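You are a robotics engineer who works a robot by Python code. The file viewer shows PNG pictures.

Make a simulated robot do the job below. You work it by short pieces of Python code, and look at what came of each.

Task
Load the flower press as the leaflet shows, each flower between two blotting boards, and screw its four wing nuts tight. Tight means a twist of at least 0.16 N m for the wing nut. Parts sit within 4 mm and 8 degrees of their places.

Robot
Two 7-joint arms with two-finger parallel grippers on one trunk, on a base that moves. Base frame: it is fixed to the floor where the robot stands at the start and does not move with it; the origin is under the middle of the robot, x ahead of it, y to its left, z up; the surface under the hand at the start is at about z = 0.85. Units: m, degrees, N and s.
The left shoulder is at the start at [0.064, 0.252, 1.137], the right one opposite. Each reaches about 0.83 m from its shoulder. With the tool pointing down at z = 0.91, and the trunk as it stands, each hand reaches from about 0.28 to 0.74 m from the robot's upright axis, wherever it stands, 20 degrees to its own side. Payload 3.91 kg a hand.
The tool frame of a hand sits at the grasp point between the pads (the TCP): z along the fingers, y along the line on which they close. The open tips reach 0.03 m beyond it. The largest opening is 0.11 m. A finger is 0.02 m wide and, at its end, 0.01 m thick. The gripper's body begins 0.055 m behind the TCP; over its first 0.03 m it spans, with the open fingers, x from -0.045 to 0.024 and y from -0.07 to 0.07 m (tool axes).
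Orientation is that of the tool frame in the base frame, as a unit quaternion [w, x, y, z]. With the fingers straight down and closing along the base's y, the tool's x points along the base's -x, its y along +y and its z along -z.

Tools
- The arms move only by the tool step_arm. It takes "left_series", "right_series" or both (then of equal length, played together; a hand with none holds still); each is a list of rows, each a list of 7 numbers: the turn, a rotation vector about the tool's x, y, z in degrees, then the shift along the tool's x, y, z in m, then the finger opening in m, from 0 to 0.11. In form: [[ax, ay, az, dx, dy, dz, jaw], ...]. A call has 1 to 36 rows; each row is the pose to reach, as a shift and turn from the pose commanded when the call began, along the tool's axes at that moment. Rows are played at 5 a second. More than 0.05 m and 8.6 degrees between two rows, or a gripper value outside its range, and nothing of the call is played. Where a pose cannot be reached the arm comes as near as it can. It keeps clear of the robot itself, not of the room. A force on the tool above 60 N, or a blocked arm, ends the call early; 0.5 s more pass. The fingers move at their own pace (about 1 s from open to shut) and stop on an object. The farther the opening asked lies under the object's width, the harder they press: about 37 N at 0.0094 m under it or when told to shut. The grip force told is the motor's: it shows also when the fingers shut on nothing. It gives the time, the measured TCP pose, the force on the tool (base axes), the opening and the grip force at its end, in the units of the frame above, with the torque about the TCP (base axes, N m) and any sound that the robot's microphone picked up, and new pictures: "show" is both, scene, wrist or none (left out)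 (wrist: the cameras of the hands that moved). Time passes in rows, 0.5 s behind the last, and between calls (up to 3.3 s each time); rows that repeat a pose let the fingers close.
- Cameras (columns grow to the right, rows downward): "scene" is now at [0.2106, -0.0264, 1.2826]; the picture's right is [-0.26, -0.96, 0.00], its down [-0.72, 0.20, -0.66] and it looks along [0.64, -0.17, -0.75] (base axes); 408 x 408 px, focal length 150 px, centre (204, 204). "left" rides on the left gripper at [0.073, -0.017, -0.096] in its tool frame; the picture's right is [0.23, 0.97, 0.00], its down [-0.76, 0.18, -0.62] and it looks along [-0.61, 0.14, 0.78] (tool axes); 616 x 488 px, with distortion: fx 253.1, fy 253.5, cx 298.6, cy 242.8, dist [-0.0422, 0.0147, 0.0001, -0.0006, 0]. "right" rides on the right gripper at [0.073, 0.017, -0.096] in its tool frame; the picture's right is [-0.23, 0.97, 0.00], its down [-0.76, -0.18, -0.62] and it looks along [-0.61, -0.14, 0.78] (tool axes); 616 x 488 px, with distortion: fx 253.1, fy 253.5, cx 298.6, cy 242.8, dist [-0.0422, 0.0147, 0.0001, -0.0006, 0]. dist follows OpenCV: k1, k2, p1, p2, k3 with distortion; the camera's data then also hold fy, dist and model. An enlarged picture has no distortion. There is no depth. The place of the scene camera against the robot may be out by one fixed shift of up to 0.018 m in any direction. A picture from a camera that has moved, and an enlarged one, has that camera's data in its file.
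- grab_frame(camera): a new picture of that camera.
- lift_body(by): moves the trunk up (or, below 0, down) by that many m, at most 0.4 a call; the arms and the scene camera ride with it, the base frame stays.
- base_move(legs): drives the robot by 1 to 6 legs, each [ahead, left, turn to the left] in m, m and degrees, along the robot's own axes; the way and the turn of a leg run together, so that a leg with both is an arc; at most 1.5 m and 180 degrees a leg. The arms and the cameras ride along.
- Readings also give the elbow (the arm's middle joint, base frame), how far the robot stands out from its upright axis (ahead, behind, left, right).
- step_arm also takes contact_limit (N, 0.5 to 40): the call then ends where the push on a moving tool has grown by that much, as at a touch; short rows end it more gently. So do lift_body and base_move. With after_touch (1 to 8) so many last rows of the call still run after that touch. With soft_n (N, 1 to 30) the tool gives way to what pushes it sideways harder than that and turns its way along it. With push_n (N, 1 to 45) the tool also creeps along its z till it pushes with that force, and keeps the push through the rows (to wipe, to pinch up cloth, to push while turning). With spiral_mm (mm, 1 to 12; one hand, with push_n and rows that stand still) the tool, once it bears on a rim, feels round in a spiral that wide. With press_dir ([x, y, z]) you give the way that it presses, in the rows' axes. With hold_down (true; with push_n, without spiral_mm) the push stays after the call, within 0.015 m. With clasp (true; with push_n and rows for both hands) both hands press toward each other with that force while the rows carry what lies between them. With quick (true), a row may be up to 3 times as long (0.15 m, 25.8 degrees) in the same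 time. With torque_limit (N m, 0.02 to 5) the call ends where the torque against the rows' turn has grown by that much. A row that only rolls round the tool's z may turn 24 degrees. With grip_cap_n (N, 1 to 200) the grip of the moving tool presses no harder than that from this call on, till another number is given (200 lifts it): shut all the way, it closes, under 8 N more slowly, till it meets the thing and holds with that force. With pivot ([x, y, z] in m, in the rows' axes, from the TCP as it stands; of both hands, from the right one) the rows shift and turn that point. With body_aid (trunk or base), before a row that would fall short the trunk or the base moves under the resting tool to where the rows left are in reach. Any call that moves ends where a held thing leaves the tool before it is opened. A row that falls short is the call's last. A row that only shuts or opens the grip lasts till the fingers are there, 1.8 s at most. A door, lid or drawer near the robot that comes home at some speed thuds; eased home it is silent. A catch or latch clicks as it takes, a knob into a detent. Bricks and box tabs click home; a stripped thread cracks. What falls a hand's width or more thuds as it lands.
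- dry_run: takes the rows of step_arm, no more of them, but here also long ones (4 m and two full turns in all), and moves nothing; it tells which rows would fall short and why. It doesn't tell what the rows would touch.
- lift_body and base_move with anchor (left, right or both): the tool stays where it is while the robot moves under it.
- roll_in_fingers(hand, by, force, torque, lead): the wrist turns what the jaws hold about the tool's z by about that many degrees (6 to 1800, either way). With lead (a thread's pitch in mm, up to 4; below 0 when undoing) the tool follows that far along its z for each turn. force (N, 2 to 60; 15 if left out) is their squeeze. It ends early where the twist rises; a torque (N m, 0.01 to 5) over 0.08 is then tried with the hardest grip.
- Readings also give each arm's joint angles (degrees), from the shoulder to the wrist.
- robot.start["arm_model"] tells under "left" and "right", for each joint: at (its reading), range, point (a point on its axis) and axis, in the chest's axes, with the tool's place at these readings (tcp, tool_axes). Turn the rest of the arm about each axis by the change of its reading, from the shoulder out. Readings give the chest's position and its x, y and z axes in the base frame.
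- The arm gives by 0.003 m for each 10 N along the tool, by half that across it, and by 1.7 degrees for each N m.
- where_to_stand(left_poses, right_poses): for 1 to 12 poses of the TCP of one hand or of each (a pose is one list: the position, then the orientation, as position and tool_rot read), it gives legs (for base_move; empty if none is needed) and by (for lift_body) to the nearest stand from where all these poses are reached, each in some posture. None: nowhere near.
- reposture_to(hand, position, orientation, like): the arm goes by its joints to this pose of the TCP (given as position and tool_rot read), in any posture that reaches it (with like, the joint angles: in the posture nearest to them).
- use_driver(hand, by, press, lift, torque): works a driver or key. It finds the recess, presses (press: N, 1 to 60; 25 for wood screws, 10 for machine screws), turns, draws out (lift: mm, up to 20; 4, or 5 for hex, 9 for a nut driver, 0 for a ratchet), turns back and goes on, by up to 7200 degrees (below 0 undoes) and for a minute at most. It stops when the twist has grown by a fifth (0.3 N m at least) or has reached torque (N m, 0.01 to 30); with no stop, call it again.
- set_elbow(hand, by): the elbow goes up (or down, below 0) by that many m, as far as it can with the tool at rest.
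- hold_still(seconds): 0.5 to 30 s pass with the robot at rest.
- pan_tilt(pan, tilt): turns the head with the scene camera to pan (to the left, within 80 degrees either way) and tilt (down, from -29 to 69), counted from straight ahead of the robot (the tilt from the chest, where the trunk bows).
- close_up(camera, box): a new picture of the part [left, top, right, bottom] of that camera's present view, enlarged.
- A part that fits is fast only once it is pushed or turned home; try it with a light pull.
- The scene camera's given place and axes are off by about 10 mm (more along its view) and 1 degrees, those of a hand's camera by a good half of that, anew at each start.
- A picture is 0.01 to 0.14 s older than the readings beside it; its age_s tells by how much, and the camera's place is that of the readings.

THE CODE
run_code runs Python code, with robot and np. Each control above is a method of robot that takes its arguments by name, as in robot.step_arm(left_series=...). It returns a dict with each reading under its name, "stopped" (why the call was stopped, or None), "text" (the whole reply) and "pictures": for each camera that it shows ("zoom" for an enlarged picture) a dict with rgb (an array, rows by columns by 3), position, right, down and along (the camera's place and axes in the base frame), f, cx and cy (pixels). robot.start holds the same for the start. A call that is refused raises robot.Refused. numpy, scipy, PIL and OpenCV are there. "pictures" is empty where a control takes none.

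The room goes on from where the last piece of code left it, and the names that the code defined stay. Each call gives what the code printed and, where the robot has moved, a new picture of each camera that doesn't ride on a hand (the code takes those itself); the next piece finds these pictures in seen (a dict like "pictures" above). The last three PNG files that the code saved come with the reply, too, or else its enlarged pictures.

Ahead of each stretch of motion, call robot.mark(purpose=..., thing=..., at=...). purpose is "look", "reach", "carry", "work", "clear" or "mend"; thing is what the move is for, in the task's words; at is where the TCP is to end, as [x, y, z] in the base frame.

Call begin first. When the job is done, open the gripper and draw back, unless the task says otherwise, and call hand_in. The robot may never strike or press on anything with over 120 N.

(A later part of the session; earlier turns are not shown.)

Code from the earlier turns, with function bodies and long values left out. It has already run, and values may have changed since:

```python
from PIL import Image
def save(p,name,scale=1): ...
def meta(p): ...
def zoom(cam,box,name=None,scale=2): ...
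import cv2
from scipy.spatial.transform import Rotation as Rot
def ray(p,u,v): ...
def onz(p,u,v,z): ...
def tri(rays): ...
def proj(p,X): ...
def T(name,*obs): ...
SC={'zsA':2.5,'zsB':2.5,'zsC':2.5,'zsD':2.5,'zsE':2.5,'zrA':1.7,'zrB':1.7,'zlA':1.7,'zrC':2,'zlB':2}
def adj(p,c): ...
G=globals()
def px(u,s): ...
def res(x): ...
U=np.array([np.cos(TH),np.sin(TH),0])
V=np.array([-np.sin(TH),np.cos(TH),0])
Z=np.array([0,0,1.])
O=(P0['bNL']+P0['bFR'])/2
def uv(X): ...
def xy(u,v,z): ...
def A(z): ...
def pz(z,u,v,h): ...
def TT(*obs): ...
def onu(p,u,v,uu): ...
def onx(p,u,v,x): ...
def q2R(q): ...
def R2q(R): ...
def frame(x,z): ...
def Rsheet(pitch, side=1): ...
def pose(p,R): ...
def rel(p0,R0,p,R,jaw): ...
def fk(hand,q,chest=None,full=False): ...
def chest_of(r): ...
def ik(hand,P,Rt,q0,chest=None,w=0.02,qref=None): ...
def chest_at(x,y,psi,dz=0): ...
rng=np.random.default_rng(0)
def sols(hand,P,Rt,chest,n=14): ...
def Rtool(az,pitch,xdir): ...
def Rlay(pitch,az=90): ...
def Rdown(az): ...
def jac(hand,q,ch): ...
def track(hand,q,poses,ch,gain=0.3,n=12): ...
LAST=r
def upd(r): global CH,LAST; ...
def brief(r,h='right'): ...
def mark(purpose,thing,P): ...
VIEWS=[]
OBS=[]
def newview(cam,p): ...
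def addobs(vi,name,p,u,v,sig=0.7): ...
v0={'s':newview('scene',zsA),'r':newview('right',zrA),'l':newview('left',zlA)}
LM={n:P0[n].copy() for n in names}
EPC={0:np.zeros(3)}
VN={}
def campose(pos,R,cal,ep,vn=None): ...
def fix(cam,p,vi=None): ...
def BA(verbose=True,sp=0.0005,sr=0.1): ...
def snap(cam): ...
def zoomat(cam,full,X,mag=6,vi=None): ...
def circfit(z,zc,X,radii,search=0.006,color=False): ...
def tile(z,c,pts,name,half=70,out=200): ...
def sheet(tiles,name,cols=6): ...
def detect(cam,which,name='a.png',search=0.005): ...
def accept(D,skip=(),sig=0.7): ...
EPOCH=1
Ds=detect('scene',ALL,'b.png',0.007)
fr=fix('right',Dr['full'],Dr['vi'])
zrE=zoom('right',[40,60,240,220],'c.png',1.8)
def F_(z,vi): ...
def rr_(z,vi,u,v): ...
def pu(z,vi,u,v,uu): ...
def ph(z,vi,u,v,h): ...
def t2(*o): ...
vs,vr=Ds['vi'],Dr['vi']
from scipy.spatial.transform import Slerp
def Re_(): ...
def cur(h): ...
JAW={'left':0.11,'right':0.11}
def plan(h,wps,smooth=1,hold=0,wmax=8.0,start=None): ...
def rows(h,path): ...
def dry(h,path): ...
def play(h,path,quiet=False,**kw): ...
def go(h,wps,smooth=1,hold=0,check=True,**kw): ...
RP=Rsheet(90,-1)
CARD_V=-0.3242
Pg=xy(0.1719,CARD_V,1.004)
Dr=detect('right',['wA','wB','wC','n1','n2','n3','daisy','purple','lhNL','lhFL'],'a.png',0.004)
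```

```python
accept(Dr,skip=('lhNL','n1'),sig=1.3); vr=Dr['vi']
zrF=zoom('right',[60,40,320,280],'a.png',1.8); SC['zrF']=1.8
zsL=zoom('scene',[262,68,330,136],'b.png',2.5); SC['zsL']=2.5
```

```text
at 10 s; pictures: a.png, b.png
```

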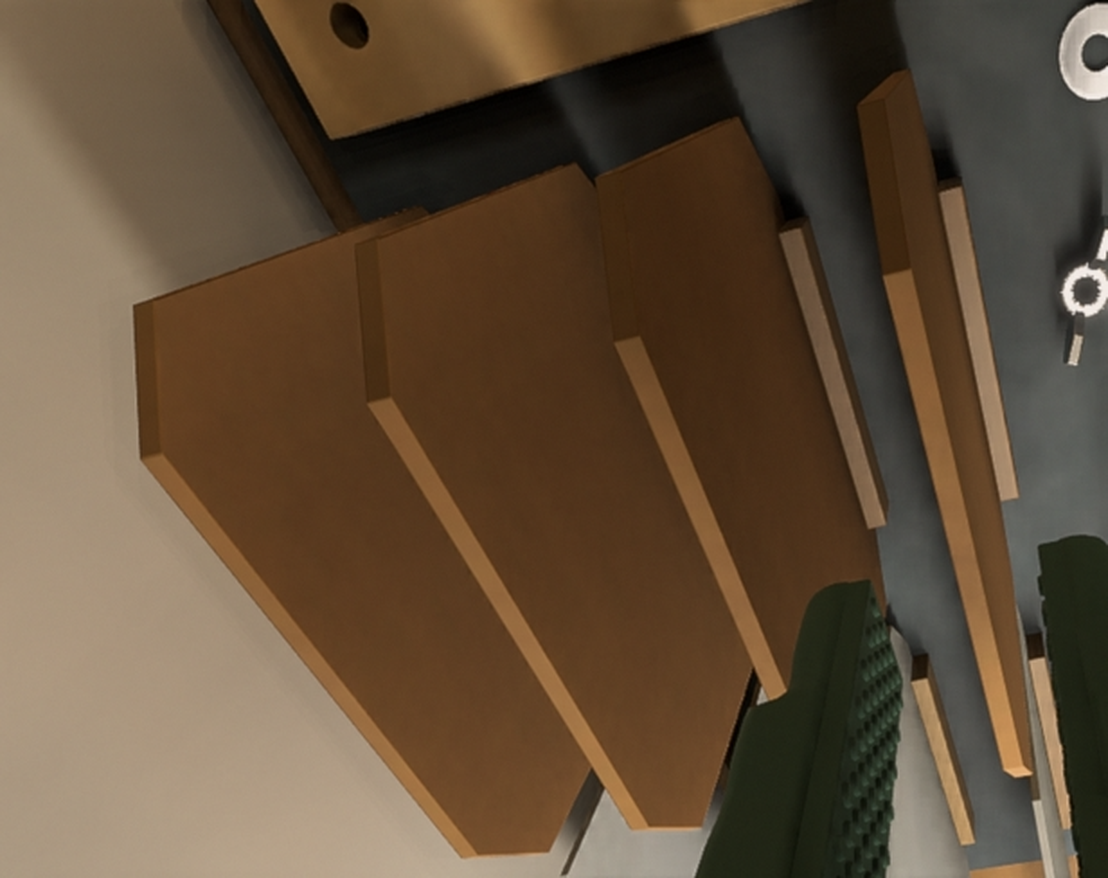

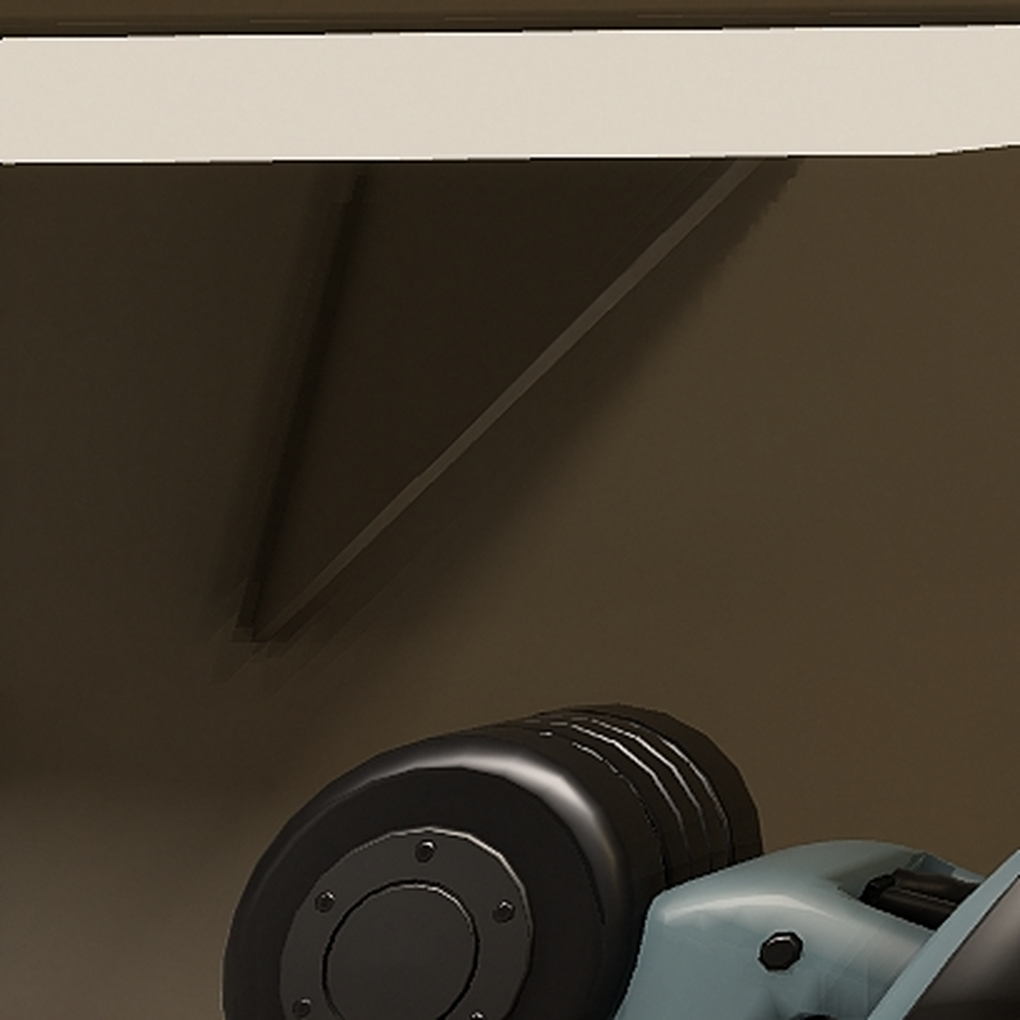

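```python
vs2=Ds['vi']
print('bracket foot',t2(('zsL',vs2,258,641),('zsJ',4,367,705)),t2(('zsL',vs2,258,641),('zsF',0,218,448)))
for n,p in dict(cardTR=(898,273),cardTL=(1018,773),card2TR=(628,340)).items(): addobs(vr,n,zrF,px(p[0],1.8),px(p[1],1.8),1.2)
addobs(vr-3,'cardTR',zrE,px(282.5,1.8),px(481.5,1.8),1.2); addobs(vr-3,'card2TR',zrE,px(28,1.8),px(547,1.8),1.2)
print([ (i,w['cam']) for i,w in enumerate(VIEWS)])
BA()
for n in ('wA','wC','bNR','bNL','bFR','bFL','cNR','cardTL','cardTR','card2TR'): print(n,uv(LM[n]))
for p in [(886,275),(910,270),(616,342),(640,337),(369,403),(392,398),(141,459),(162,453)]: print(ph('zrF',vr,*p,LM['cardTR'][2]))
print('table back',ph('zrF',vr,209,0,0.857),ph('zrF',vr,340,232,0.857),'mat',ph('zrF',vr,240,0,0.8615))
```

```text
bracket foot (array([ 0.3201, -0.3241,  1.2551]), array([0.0002, 0.0002])) (array([ 0.3126, -0.3214,  1.2558]), array([0.0002, 0.0002]))
[(0, 'scene'), (1, 'right'), (2, 'left'), (3, 'right'), (4, 'scene'), (5, 'right'), (6, 'scene'), (7, 'left'), (8, 'right')]
scene [  7.185   -0.8266 -14.0132] [0.8284 0.0678 0.4225]
right [-2.6936  1.1559  1.1419] [-0.2438 -0.2401 -0.3782]
left [-4.7247  2.3565  4.6239] [0.8073 0.0997 0.3064]
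epochs {1: (array([-0.2133, -0.3092]), np.float64(-0.052))} rms 0.37716632789671584 view noise 0.30727566077193635 0.04078389189362924
bad []
wA [ 0.0013 -0.2096  0.8618]
wC [ 0.1283 -0.3812  0.8618]
bNR [-0.0555 -0.0607  0.9265]
bNL [-0.055   0.0558  0.9265]
bFR [ 0.0609 -0.061   0.9265]
bFL [0.062  0.0557 0.9265]
cNR [-0.0714 -0.0769  0.8658]
cardTL [ 0.1729 -0.2786  0.9888]
cardTR [ 0.1724 -0.3701  0.9887]
card2TR [ 0.2124 -0.3703  0.9888]
[ 0.1742 -0.3704  0.9887]
[ 0.1709 -0.3702  0.9887]
[ 0.2142 -0.3706  0.9887]
[ 0.2105 -0.3704  0.9887]
[ 0.254  -0.3708  0.9887]
[ 0.2502 -0.3707  0.9887]
[ 0.294  -0.3711  0.9887]
[ 0.2901 -0.3712  0.9887]
table back [ 0.3258 -0.4361  0.857 ] [ 0.3265 -0.388   0.857 ] mat [ 0.3161 -0.4339  0.8615]
at 10 s; pictures: none, as the robot has not moved
```

```python
TOPZ=0.9887; CARD_V=-0.3244
Pg=xy(0.1725,CARD_V,TOPZ+0.014)
mark('reach','brown card',Pg)
path=plan('right',[(Pg,RP,0.022,0.06)]); path+=[(Pg,RP,0.0)]
r=play('right',path,grip_cap_n=20)
GP,GR=cur('right')
full=snap('right'); save(full,'a.png',1.6)
```

```text
t 12.5 stop None right uvz [ 0.1736 -0.3241  1.0027] F [-1.2, 0.1, 0.4] M [0.05, 0.16, -0.02] gap 0.0029 36.7 q [116.7, 56.3, -80.1, 80.1, 88.5, -99.8, -45.3] elb [-0.0618 -0.5167  1.142 ]
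    ["right joints allow a turn about the tool's z of: [210.0, -120.0]"]
   err mm [ 0.8 -0.6 -0. ] deg [0.15 0.18 0.14]
at 12 s; pictures: scene, a.png
```

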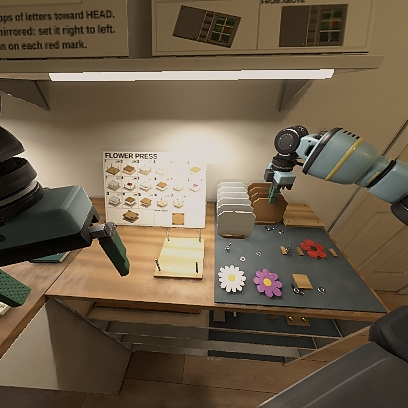

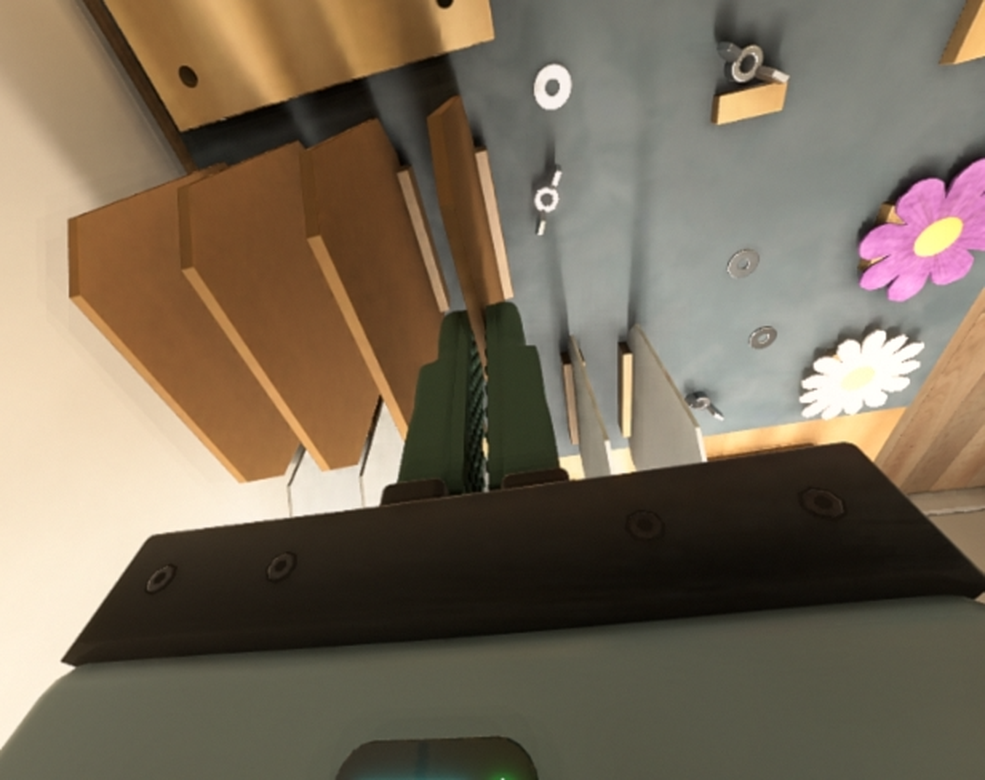

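```python
def press_frame():
    B=np.array([LM[n] for n in ('bNR','bNL','bFR','bFL')]); c=B.mean(0)
    du=(B[2]+B[3]-B[0]-B[1])/2; dv=(B[1]+B[3]-B[0]-B[2])/2
    a=(np.arctan2(du[1],du[0])+np.arctan2(dv[1],dv[0])-np.pi/2)/2
    return c,np.array([np.cos(a),np.sin(a),0]),np.array([-np.sin(a),np.cos(a),0])
PC,PU,PV=press_frame(); print(uv(PC),np.degrees(np.arctan2(PU[1],PU[0])))
HS,CS=0.064,0.0457
OUT=np.array([[HS,CS],[CS,HS],[-CS,HS],[-HS,CS],[-HS,-CS],[-CS,-HS],[CS,-HS],[HS,-CS]])
def boxpts(lo,hi,d=0.008):
    g=[np.linspace(a,b,max(2,int((b-a)/d)+1)) for a,b in zip(lo,hi)]; P=np.stack(np.meshgrid(*g),-1).reshape(-1,3)
    m=np.zeros(len(P),bool)
    for k in range(3): m|=(P[:,k]==g[k][0])|(P[:,k]==g[k][-1])
    return P[m]
BODY=boxpts([-0.045,-0.058,-0.115],[0.024,0.058,-0.055]); CAMB=boxpts([0.05,-0.012,-0.14],[0.105,0.046,-0.078])
_a=np.linspace(0,2*np.pi,16,endpoint=False); WR=np.vstack([np.stack([0.042*np.cos(_a),0.042*np.sin(_a),0*_a+z],1) for z in (-0.115,-0.13,-0.15)])
_s=rng.normal(size=(150,3)); WR=np.vstack([WR,_s/np.linalg.norm(_s,axis=1)[:,None]*0.06+[0,0,-0.19]])
def handpts(jaw,held=None,hand='right'):
    f=[]
    for s in (1,-1):
        for lo,hi in (([-0.01,0,0.006],[0.01,0.010,0.03]),([-0.01,0,-0.055],[0.01,0.017,0.006])):
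            p=boxpts(lo,hi,0.005); p[:,1]=s*(p[:,1]+jaw/2); f.append(p)
    d={'fing':np.vstack(f),'body':BODY,'cam':CAMB*[1,1 if hand=='right' else -1,1],'wrist':WR}
    if held is not None: d['held']=held
    return d
def sheetpts(c):
    L=np.vstack([np.linspace(OUT[i],OUT[(i+1)%8],14) for i in range(8)]); L=np.vstack([L,L*0.6,L*0.3])
    return np.stack([L[:,0],0*L[:,0],L[:,1]],1)+c
ROOM={'table':([-0.142,-0.572,0.8],[0.33,0.37,0.857]),'mat':([-0.132,-0.558,0.85],[0.318,-0.114,0.861]),'wall':([0.325,-2,0],[0.5,2,2]),'shelf':([0.11,-0.42,1.33],[0.33,0.6,1.6]),
 'gusset1':([0.29,-0.335,1.255],[0.33,-0.317,1.35]),'gusset2':([0.25,-0.335,1.285],[0.33,-0.317,1.35]),'gusset3':([0.2,-0.335,1.31],[0.33,-0.317,1.35]),
 'lid':([0.152,-0.555,0.86],[0.303,-0.404,0.881]),'base':([-0.072,-0.078,0.85],[0.078,0.072,0.866]),'counter':([-0.3,0.368,0],[0.33,1,0.9]),
 'leaf1':([0.133,-0.075,0.85],[0.33,0.23,0.93]),'leaf2':([0.15,-0.075,0.85],[0.33,0.23,1.0]),'leaf3':([0.17,-0.075,0.85],[0.33,0.23,1.09]),
 'railB':([0.083,-0.23,0.86],[0.3,-0.147,0.876]),'railC':([0.164,-0.365,0.86],[0.3,-0.283,0.876])}
for i in range(6): ROOM['bl%d'%(i+1)]=([0.0905+0.04*i,-0.2525,0.86],[0.0925+0.04*i,-0.1245,0.989])
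for i in range(1,4): ROOM['card%d'%(i+1)]=([0.1707+0.04*i,-0.3885,0.86],[0.1743+0.04*i,-0.2603,0.989])
for n in ('bNR','bNL','bFR','bFL'): p=uv(LM[n]); ROOM[n]=([p[0]-0.0025,p[1]-0.0025,0.86],[p[0]+0.0025,p[1]+0.0025,p[2]])
for n in ('n1','n2','n3','n4'): p=uv(LM[n]); ROOM[n]=([p[0]-0.016,p[1]-0.016,0.86],[p[0]+0.016,p[1]+0.016,0.878])
for n in ('daisy','purple','poppy'): p=uv(LM[n]); ROOM[n]=([p[0]-0.043,p[1]-0.043,0.86],[p[0]+0.043,p[1]+0.043,0.871])
UVM=np.stack([U,V,Z],1)
def clear(h,path,held=None,skip=(),lim=0.02):
    best={}; P0_,R0_=cur(h); prev=(P0_,R0_,JAW[h]); o='left' if h=='right' else 'right'
    Po,Ro=cur(o); oth=np.vstack(list(handpts(JAW[o],None,o).values()))@Ro.T+Po
    from scipy.spatial import cKDTree; tree=cKDTree(oth)
    for i,(P,R,j) in enumerate(path):
        for s in (0.5,1):
            Pi=prev[0]+(P-prev[0])*s; Ri=Rot.from_rotvec(Rot.from_matrix(R@prev[1].T).as_rotvec()*s).as_matrix()@prev[1]
            for k,pts in handpts(max(j,0.003),held,h).items():
                Wd=pts@Ri.T+Pi; Q=(Wd-O)@UVM
                ds={n:np.linalg.norm(np.maximum(np.maximum(np.array(lo)-Q,Q-np.array(hi)),0),axis=1).min() for n,(lo,hi) in ROOM.items() if n not in skip}
                ds['otherhand']=tree.query(Wd)[0].min()
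                for n,d in ds.items():
                    if d<best.get((k,n),(lim,0))[0]: best[(k,n)]=(d,i)
        prev=(P,R,j)
    print('clearance mm:',{'%s-%s'%k:(round(float(v[0])*1000,1),v[1]) for k,v in sorted(best.items(),key=lambda a:a[1][0])},'rows',len(path))
def laypose(c,z_edge,dv=0,du=0,th=20,t=0.0035):
    a=np.radians(th); R=frame(-PU,np.cos(a)*PV-np.sin(a)*Z)
    E=np.array([PC[0],PC[1],z_edge])+(HS+dv)*PV+du*PU     # lower corner of the far edge
    return E-R@(c+np.array([0,-t/2,HS])),R
cS=GR.T@(xy(0.1725,CARD_V,TOPZ-HS)-GP); print('sheet centre in tool',cS); cS[1]=0
def slerp(R0,R1,s): return Rot.from_rotvec(Rot.from_matrix(R1@R0.T).as_rotvec()*s).as_matrix()@R0
Ph,RL=laypose(cS,0.945,dv=-0.0033)
path=plan('right',[(GP+[0,0,0.034],GR,0,0.08),(xy(0.10,-0.345,1.05),slerp(RP,RL,0.1),0,0.15),(xy(0.0,-0.30,1.05),slerp(RP,RL,0.4),0,0.2),(xy(-0.01,-0.17,1.035),slerp(RP,RL,0.8),0,0.2),(Ph,RL,0,0.2)])
clear('right',path[3:],sheetpts(cS)); print(dry('right',path),uv(Ph))
```

```text
[ 0.0031 -0.0025  0.9265] -11.137098804374672
sheet centre in tool [-0.0004  0.0006  0.078 ]
clearance mm: {'held-railC': (5.1, 0), 'held-n2': (5.7, 0), 'held-bl1': (6.0, 3), 'held-bl2': (12.7, 1), 'held-bl3': (12.8, 0), 'held-mat': (17.5, 0)} rows 17
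every row is in reach [ 0.0024 -0.0747  0.9952]
at 12 s; pictures: scene
```

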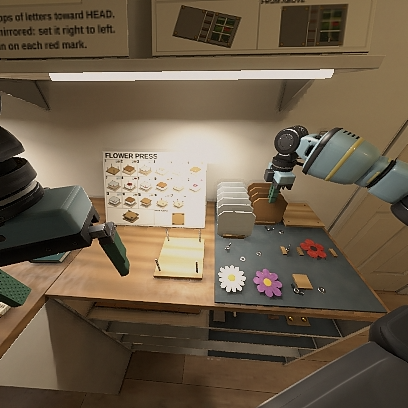

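```python
path=plan('right',[(GP+[0,0,0.042],GR,0,0.08),(xy(0.09,-0.355,1.055),slerp(RP,RL,0.06),0,0.15),(xy(-0.005,-0.31,1.055),slerp(RP,RL,0.36),0,0.2),(xy(-0.01,-0.17,1.035),slerp(RP,RL,0.8),0,0.2),(Ph,RL,0,0.2)])
clear('right',path,sheetpts(cS),skip=('railC','mat','table'))
mark('carry','brown card',Ph)
r=play('right',path)
def overlay(cam,full,pts3,centre,mag,name,scale=2,vi=None,lines=True,marks=()):
    z=zoomat(cam,full,centre,mag,vi); zc=fix(cam,z,vi)
    im=cv2.resize(np.asarray(z['rgb']).astype(np.uint8),None,fx=scale,fy=scale,interpolation=cv2.INTER_CUBIC)
    f=lambda p:tuple(np.round(((p+0.5)*scale-0.5)*16).astype(int).tolist())
    if pts3 is not None:
        q=proj(zc,pts3)
        for i in range(len(q)):
            for s in np.linspace(0,1,9)[:-1] if lines else [0]:
                cv2.circle(im,f(q[i]+(q[(i+1)%len(q)]-q[i])*s),20,(255,0,255),-1,cv2.LINE_AA,4)
    for m in marks: cv2.circle(im,f(proj(zc,m)[0]),24,(0,255,0),-1,cv2.LINE_AA,4)
    Image.fromarray(im).save(name); return z
def held_outline(c,t):
    P,R=cur('right'); return (np.stack([OUT[:,0],0*OUT[:,0]+t/2,OUT[:,1]],1)+c)@R.T+P
BOLTS=['bNR','bNL','bFR','bFL']
ol=held_outline(cS,0.0035); bm=[LM[n] for n in BOLTS]
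fs=snap('scene'); fl=snap('left'); frt=snap('right')
zs_=overlay('scene',fs,ol,ol.mean(0),5,'a.png',2.5,marks=bm); zl_=overlay('left',fl,ol,ol.mean(0),3,'b.png',1.8,marks=bm); zr_=overlay('right',frt,ol,ol.mean(0),1.5,'c.png',1.8,marks=bm)
```

```text
clearance mm: {'held-bl3': (7.8, 0), 'held-lid': (15.7, 0), 'held-bl2': (18.2, 4), 'held-n2': (18.6, 2)} rows 21
t 17.1 stop None right uvz [ 0.0027 -0.0727  0.9945] F [0.5, 0.5, 0.7] M [-0.02, -0.01, 0.0] gap 0.0032 19.6 q [104.2, 62.1, -89.1, 119.8, 114.8, -17.3, 52.4] elb [-0.0823 -0.5454  1.0939]
    ["right joints allow a turn about the tool's z of: [160.0, -230.0]"]
   err mm [ 0.3  1.1 -0.7] deg [-0.14  0.08 -0.06]
at 17 s; pictures: scene, a.png, b.png, c.png
```

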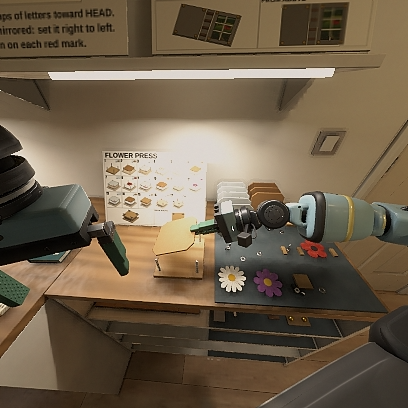

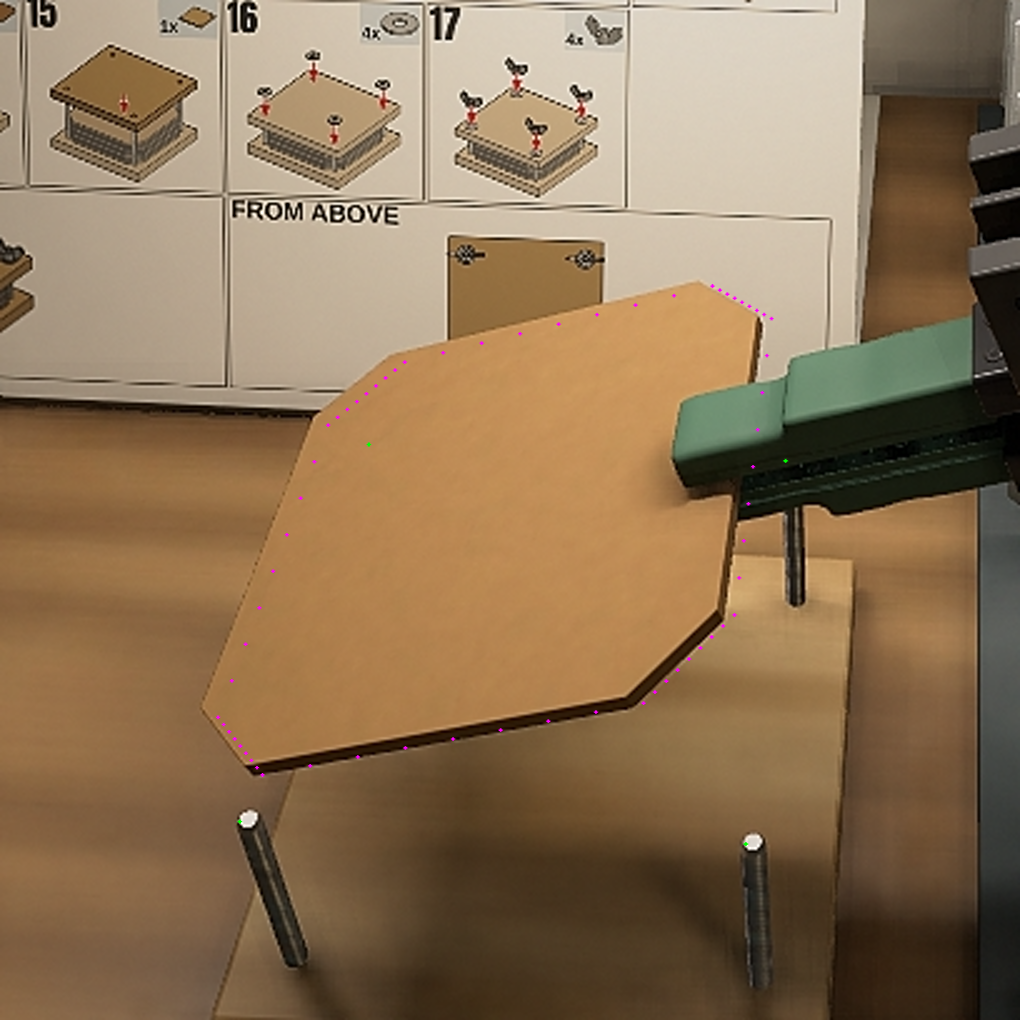

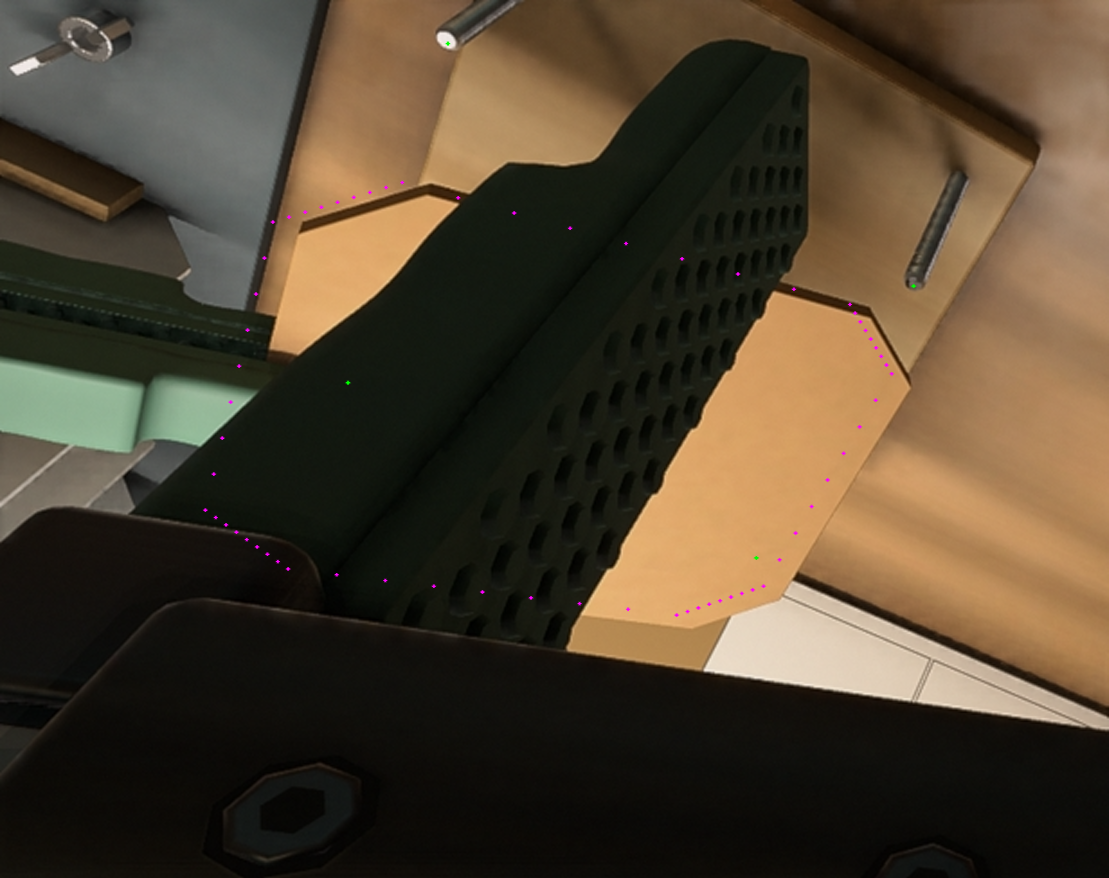

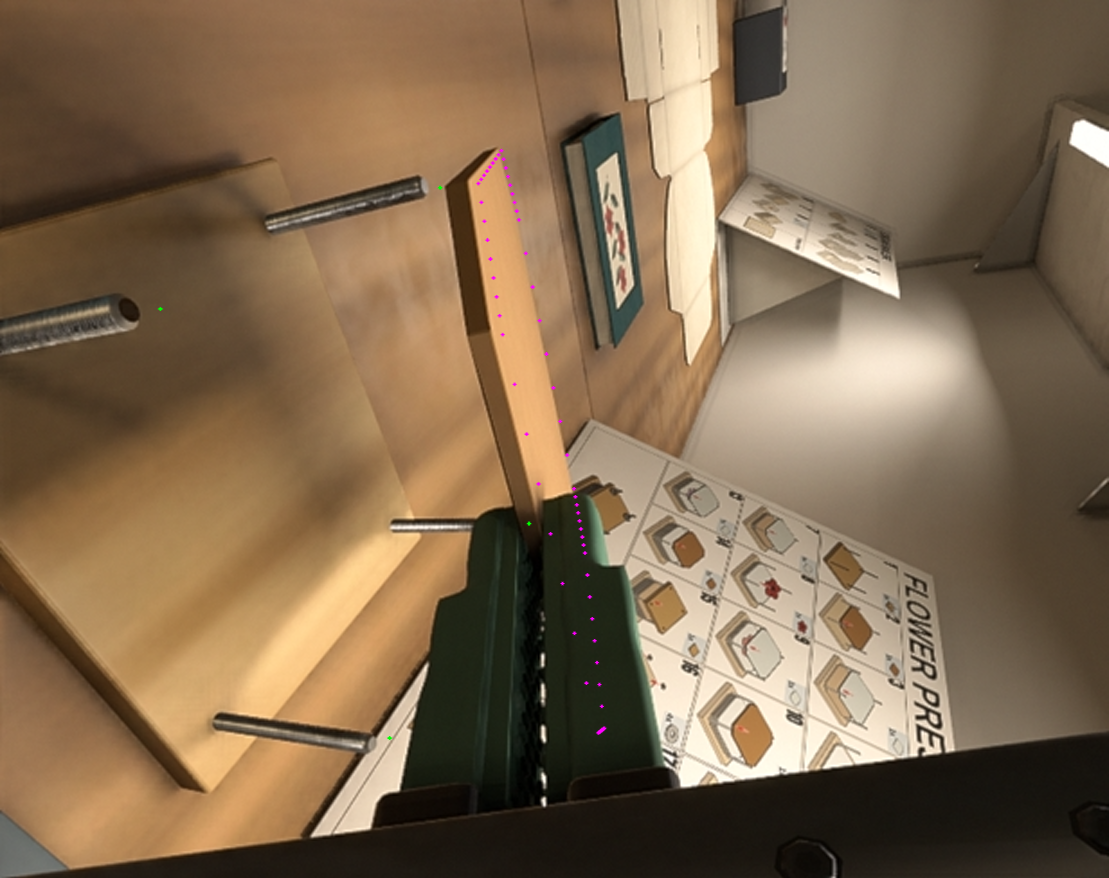

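```python
print(LAST['chest position'],LAST['chest axes'],LAST['robot x, y, heading'],LAST['left_position'])
Dr=detect('right',['bNR','bNL','bFR'],'a.png',0.008); Ds=detect('scene',['bNR','bNL','daisy','purple','wD','n4'],'b.png',0.004); Dl=detect('left',['bNR','bNL','wA','daisy'],'c.png',0.004)
```

```text
[0.0419, 0.0372, 1.1446] [[0.8778, 0.158, -0.4522], [-0.1771, 0.9842, 0.0001], [0.4451, 0.08, 0.8919]] [-0.0054, 0.031, 10.3] [0.3282, 0.1865, 1.1305]
bNR off mm [-5.3  0.4]; bNL off mm [-4.5 -0.4]; bFR off mm [-3.7 -2. ]; 
bNR off mm [ 1.6 -0.5]; bNL off mm [ 1.9 -0.5]; daisy off mm [ 1.6 -0.1]; purple off mm [ 1.4 -0.2]; wD off mm [1.3 0. ]; n4 off mm [ 1.2 -0.3]; 
bNR off mm [-0.3 -0.8]; bNL off mm [-0.  -0.5]; wA off mm [-0.6 -0.8]; daisy off mm [ 0.  -0.8];
at 17 s; pictures: a.png, b.png, c.png
```

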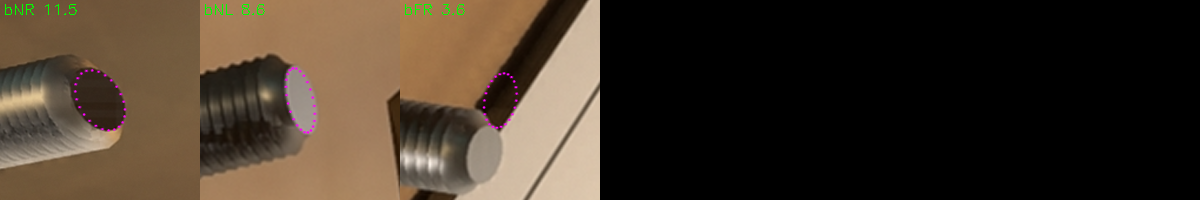

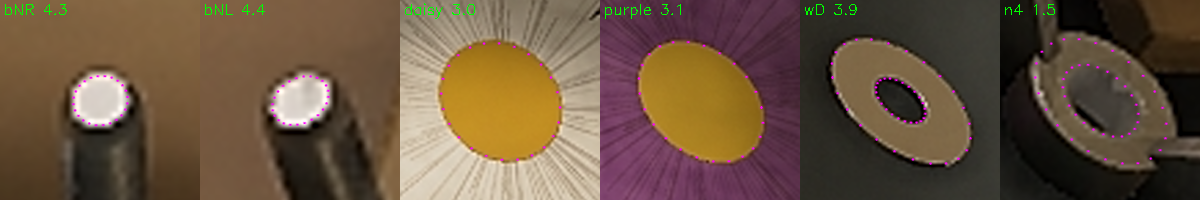

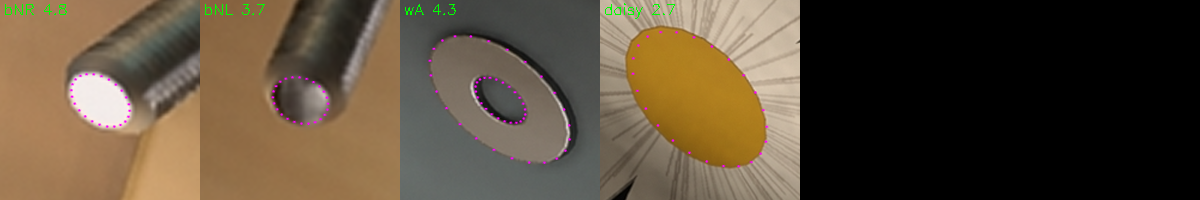

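```python
vr=accept(Dr,skip=('bFR',),sig=1.5); vs=accept(Ds,skip=('n4',)); vl=accept(Dl,sig=1.2)
def man(vi,z,s,d,sig=0.8):
    for n,(u,v) in d.items():
        addobs(vi,n,z,px(u,s),px(v,s),sig)
man(vs,zs_,2.5,dict(h1=(390,355),h2=(314,417),h3=(202,708),h4=(251,767),h5=(627,697),h6=(720,610),cFR=(853,560)))
man(vl,zl_,1.8,dict(h3=(910,386),h4=(868,317),h5=(428,193),h6=(300,233),h2=(780,600),h1=(693,628)))
man(vr,zr_,1.8,dict(h4=(501,150),h5=(467,181),h6=(489,331),cNL=(275,159),cFR=(207,791),cFL=(413,513),bFR=(372,743)))
for n in ('h1','h2','h3','h4','h5','h6'): LM[n]=ol.mean(0).copy()
for n,i in zip(('h3','h4','h5','h6','h2','h1'),(1,0,7,6,2,3)): LM[n]=ol[i].copy()
BA(sp=0.0008,sr=0.1)
for n in ('wA','wC','wD','daisy','bNR','bNL','bFR','bFL','cNR','cNL','cFR','cardTL','cardTR','card2TR','lhNL'): print(n,uv(LM[n]))
P,R=cur('right')
for n in ('h1','h2','h3','h4','h5','h6'): print(n,uv(LM[n]),R.T@(LM[n]-P))
print({i:np.round(VN[i][:3]*1000,1).tolist() for i in VN})
```

```text
scene [  8.2814   2.2064 -14.3169] [ 0.7831 -0.1605  0.2155]
right [-2.8145 -1.4064  2.8211] [-0.2686 -0.0648 -0.6519]
left [-4.4681 -0.49    5.3509] [0.9668 0.3048 0.1149]
epochs {1: (array([-0.6443,  0.649 ]), np.float64(-0.022))} rms 0.5733727974906683 view noise 0.46870451143419434 0.0371962895160725
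bad [(9, 'cFL', [3.5, 7.1])]
wA [-0.0002 -0.2093  0.858 ]
wC [ 0.1281 -0.3807  0.858 ]
wD [-0.0881 -0.4176  0.858 ]
daisy [-0.0708 -0.1639  0.8662]
bNR [-0.0578 -0.0602  0.923 ]
bNL [-0.058   0.0566  0.923 ]
bFR [ 0.0588 -0.0599  0.923 ]
bFL [0.059 0.057 0.923]
cNR [-0.0737 -0.0765  0.8616]
cNL [-0.0743  0.0728  0.8615]
cFR [ 0.0755 -0.076   0.8615]
cardTL [ 0.1721 -0.2774  0.9855]
cardTR [ 0.1722 -0.3693  0.9854]
card2TR [ 0.2123 -0.3693  0.9854]
lhNL [ 0.1693 -0.4208  0.8767]
h1 [0.0655 0.0503 0.9518] [-0.063   0.0023  0.1301]
h2 [0.0482 0.0677 0.9448] [-0.0456  0.0017  0.1489]
h3 [-0.0443  0.0672  0.945 ] [0.0468 0.0015 0.148 ]
h4 [-0.0624  0.0494  0.9515] [0.0649 0.0014 0.129 ]
h5 [-0.063  -0.0365  0.982 ] [0.0651 0.0004 0.0377]
h6 [-0.0445 -0.0538  0.988 ] [0.0465 0.0002 0.0196]
{0: [-0.1, -0.2, -1.0], 1: [-0.0, -0.2, 0.3], 2: [-0.5, 1.0, -0.0], 3: [0.2, 0.3, -0.7], 4: [0.5, -0.8, 0.3], 5: [-0.4, -0.4, -0.5], 6: [-0.3, 0.2, 0.3], 7: [0.4, -0.7, -0.1], 8: [0.6, 0.3, 0.8], 9: [-0.2, 0.1, 0.3], 10: [-0.5, 0.8, 0.5], 11: [0.5, -0.3, -0.0]}
at 17 s; pictures: none, as the robot has not moved
```

```python
OBS[:]=[o for o in OBS if not(o[0]==9 and o[1]=='cFL')]
BA(sp=0.0008,sr=0.1); PC,PU,PV=press_frame(); print(uv(PC),np.degrees(np.arctan2(PU[1],PU[0])),uv(LM['cNR']),uv(LM['wA']),uv(LM['cardTR']))
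P,R=cur('right'); H=np.array([R.T@(LM[n]-P) for n in ('h1','h2','h3','h4','h5','h6')]); mod=np.array([[-HS,CS],[-CS,HS],[CS,HS],[HS,CS],[HS,-CS],[CS,-HS]])
off=(H[:,[0,2]]-mod).mean(0); print(off,H[:,1]); cS=np.array([off[0],0,off[1]])
STACK=LM['cNR'][2]
P1,RL=laypose(cS,0.93,dv=-0.0033); P2,_=laypose(cS,STACK+0.012,dv=-0.0033); P3,_=laypose(cS,STACK+0.003,dv=-0.001)
mark('carry','brown card',P3)
r=go('right',[(P1,RL,0,0.06),(P2,RL,0,0.07),(P3,RL,0,0.03)])
ol=held_outline(cS,0.0035); bm=[LM[n] for n in BOLTS]
fs=snap('scene'); fl=snap('left'); frt=snap('right')
zs_=overlay('scene',fs,ol,ol.mean(0),6,'a.png',2.5,marks=bm); zl_=overlay('left',fl,ol,ol.mean(0),3.5,'b.png',1.8,marks=bm); zr_=overlay('right',frt,ol,ol.mean(0),1.5,'c.png',1.8,marks=bm)
```

```text
scene [  7.9616   2.1803 -13.9028] [ 0.8033 -0.1035  0.2556]
right [-2.4653 -1.2332  2.8767] [-0.2565 -0.131  -0.5976]
left [-4.6924 -0.3439  5.6309] [0.9352 0.2657 0.1565]
epochs {1: (array([-0.4709,  0.4725]), np.float64(-0.018))} rms 0.3884275809448971 view noise 0.4600442677786867 0.034834048491619474
bad []
[ 0.0009 -0.0019  0.9232] -10.869442615751938 [-0.0733 -0.0767  0.862 ] [-0.     -0.2094  0.8583] [ 0.172  -0.3694  0.9856]
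[0.0006 0.0837] [0.0024 0.0018 0.0016 0.0016 0.0005 0.0003]
t 19.2 stop None right uvz [ 0.003  -0.0785  0.9161] F [-0.7, -0.2, -0.1] M [-0.02, 0.0, 0.01] gap 0.0032 19.6 q [87.9, 60.2, -82.8, 114.9, 119.8, -15.9, 36.0] elb [-0.093  -0.5419  1.0474]
    ["right joints allow a turn about the tool's z of: [170.0, -220.0]"]
   err mm [ 1.  -1.2 -1.1] deg [-0.12 -0.08 -0.26]
at 19 s; pictures: scene, a.png, b.png, c.png
```

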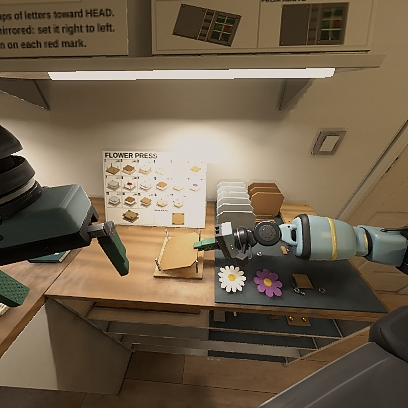

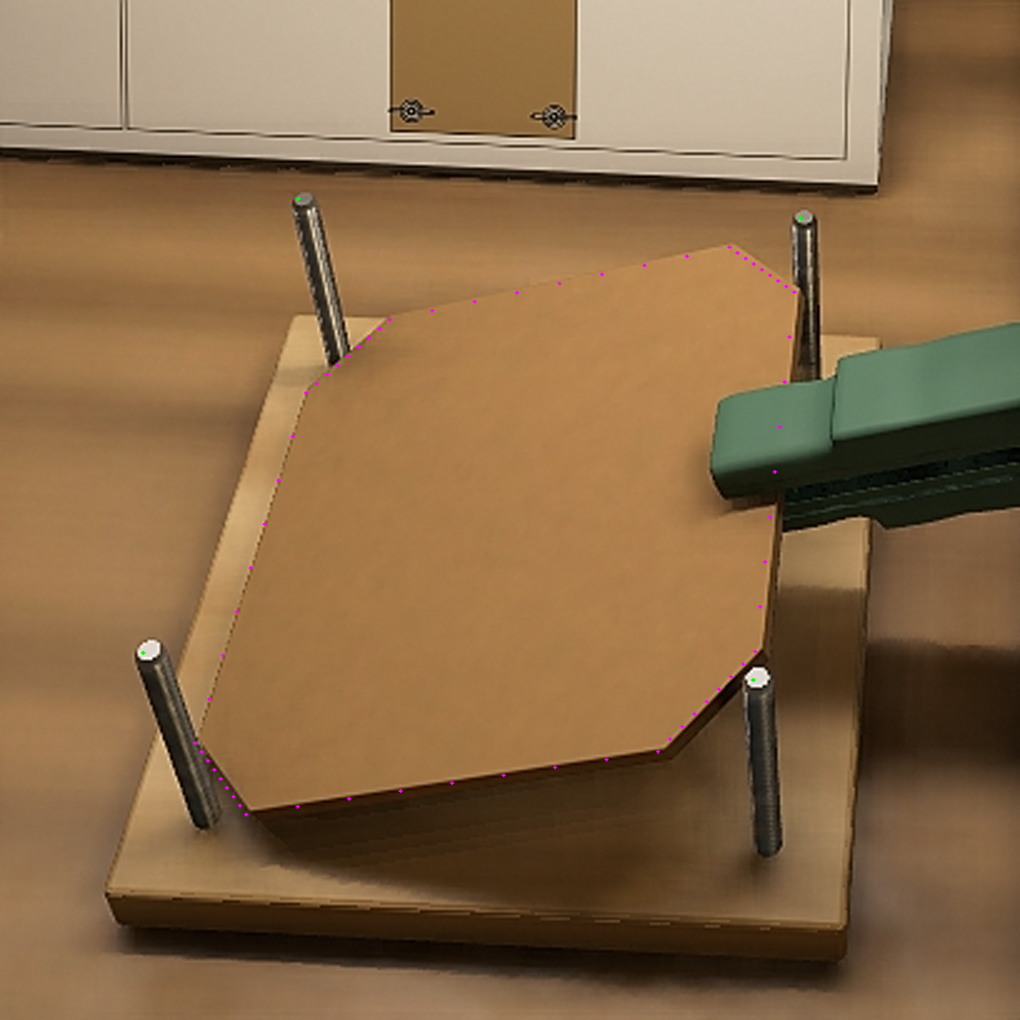

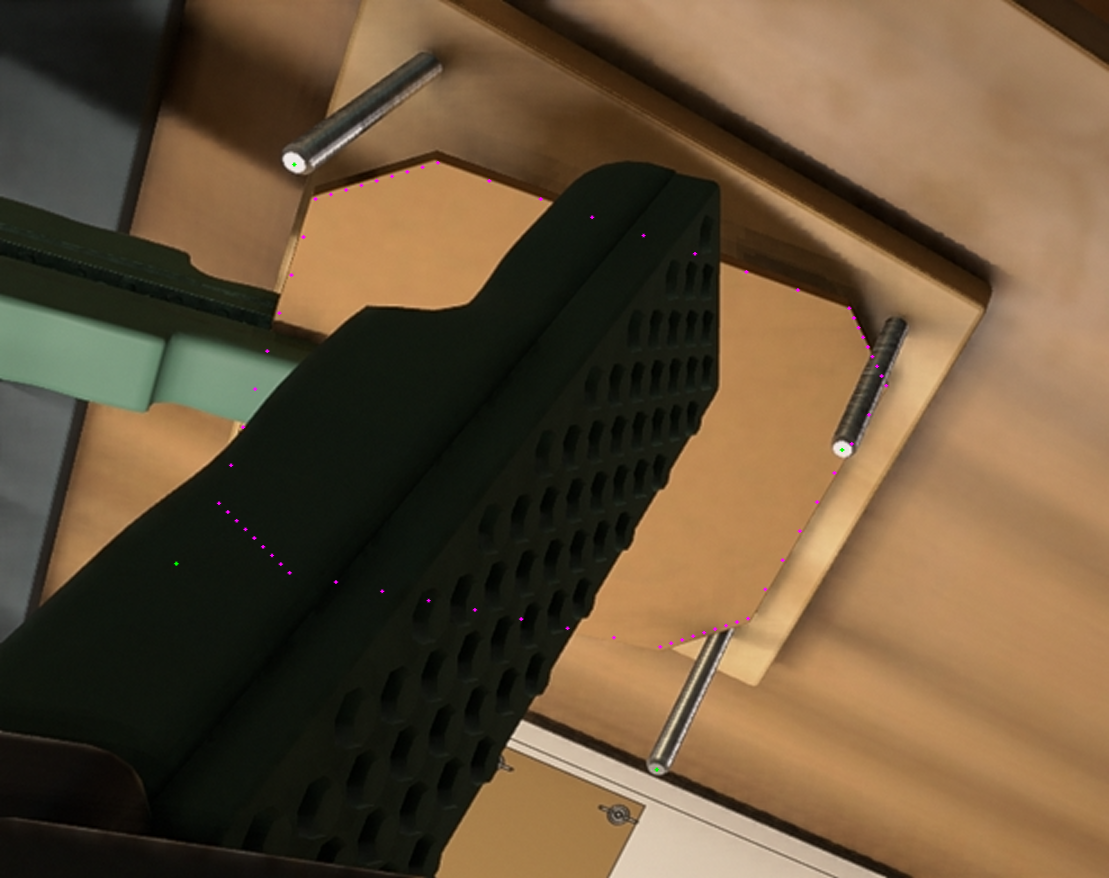

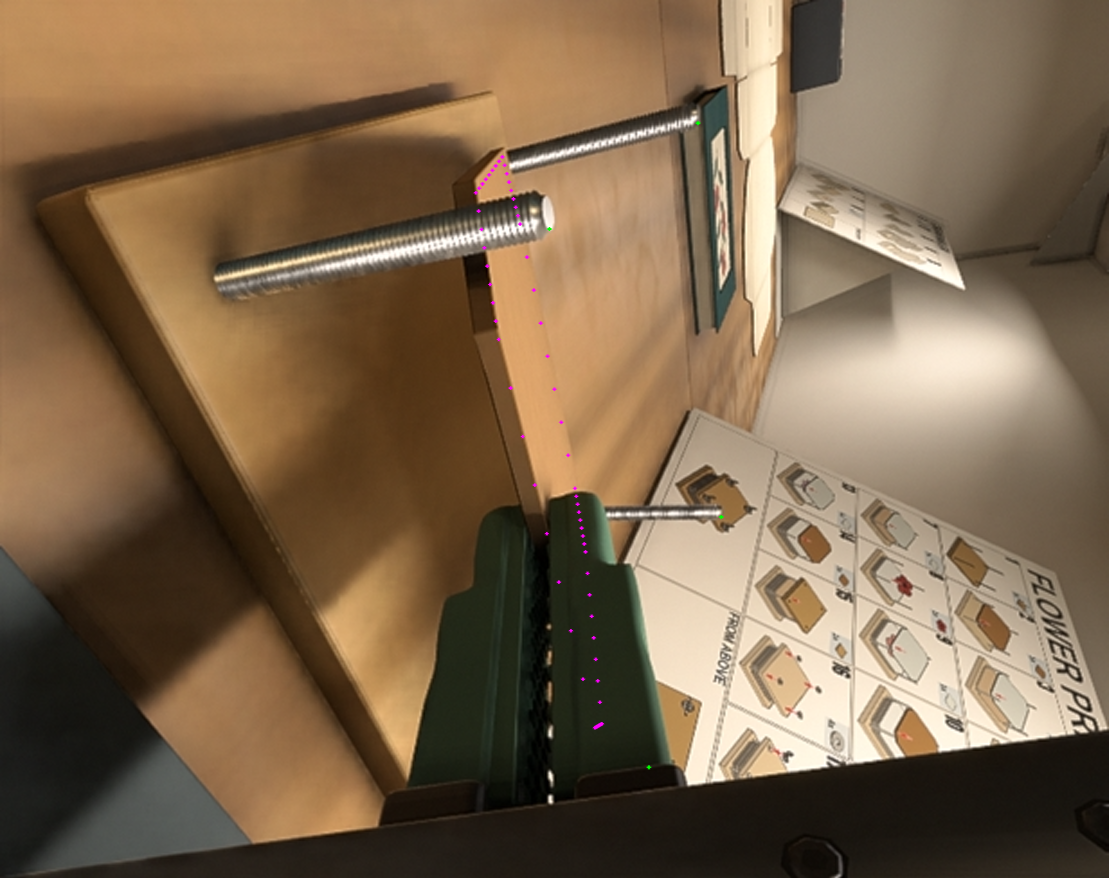

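```python
Dr=detect('right',['bNR','bNL','bFL'],'a.png',0.002); vr=accept(Dr,sig=2.0); man(vr,zr_,1.8,dict(cNL=(493,94),cNR=(89,191)),1.0)
BA(sp=0.0008,sr=0.1); PC,PU,PV=press_frame(); print(uv(PC),uv(LM['cNR']))
P,R=cur('right'); Pa=P-0.001*PU+0.001*PV
mark('clear','brown card',Pa-0.035*PV+0.03*Z)
path=plan('right',[(Pa,RL,0.064,0.05,5)],smooth=0)
JAW['right']=0.064; path+=plan('right',[(Pa-0.016*PV,RL,0.064,0.05),(Pa-0.035*PV+0.03*Z,RL,0.06,0.1)],start=(Pa,RL)); JAW['right']=0
r=play('right',path)
def flat_outline(z): return np.array([[PC[0],PC[1],z]])+OUT[:,:1]*PU+OUT[:,1:]*PV
ol=flat_outline(STACK+0.0035); bm=[LM[n] for n in BOLTS]
fs=snap('scene'); frt=snap('right')
zs_=overlay('scene',fs,ol,ol.mean(0),6,'b.png',2.5,marks=bm); zr_=overlay('right',frt,ol,ol.mean(0),1.5,'c.png',1.8,marks=bm)
```

```text
bNR off mm [-0.1 -2. ]; bNL off mm [-1.6 -1.4]; bFL off mm [-1.9 -0.6]; 
scene [  7.9475   2.0893 -14.522 ] [ 0.7724 -0.1494  0.2413]
right [-2.6468 -0.8278  2.9258] [-0.1926  0.0095 -0.5811]
left [-4.1627 -0.4944  4.9167] [0.9232 0.3054 0.1416]
epochs {1: (array([-0.4491,  0.5577]), np.float64(-0.01))} rms 0.43061428515092615 view noise 0.48617470393003553 0.05067434534404655
bad []
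[ 0.0005 -0.0013  0.9232] [-0.0741 -0.0763  0.8625]
t 22.4 stop None right uvz [ 0.0015 -0.1114  0.9465] F [0.2, 0.4, 0.5] M [-0.05, 0.03, -0.01] gap 0.0595 0.0 q [88.2, 66.8, -79.5, 118.7, 125.3, -19.9, 33.0] elb [-0.1132 -0.5722  1.0641]
    ["right joints allow a turn about the tool's z of: [170.0, -220.0]"]
   err mm [-0.5  1.1  0.4] deg [-0.12 -0.11 -0.  ]
at 22 s; pictures: scene, a.png, b.png, c.png
```

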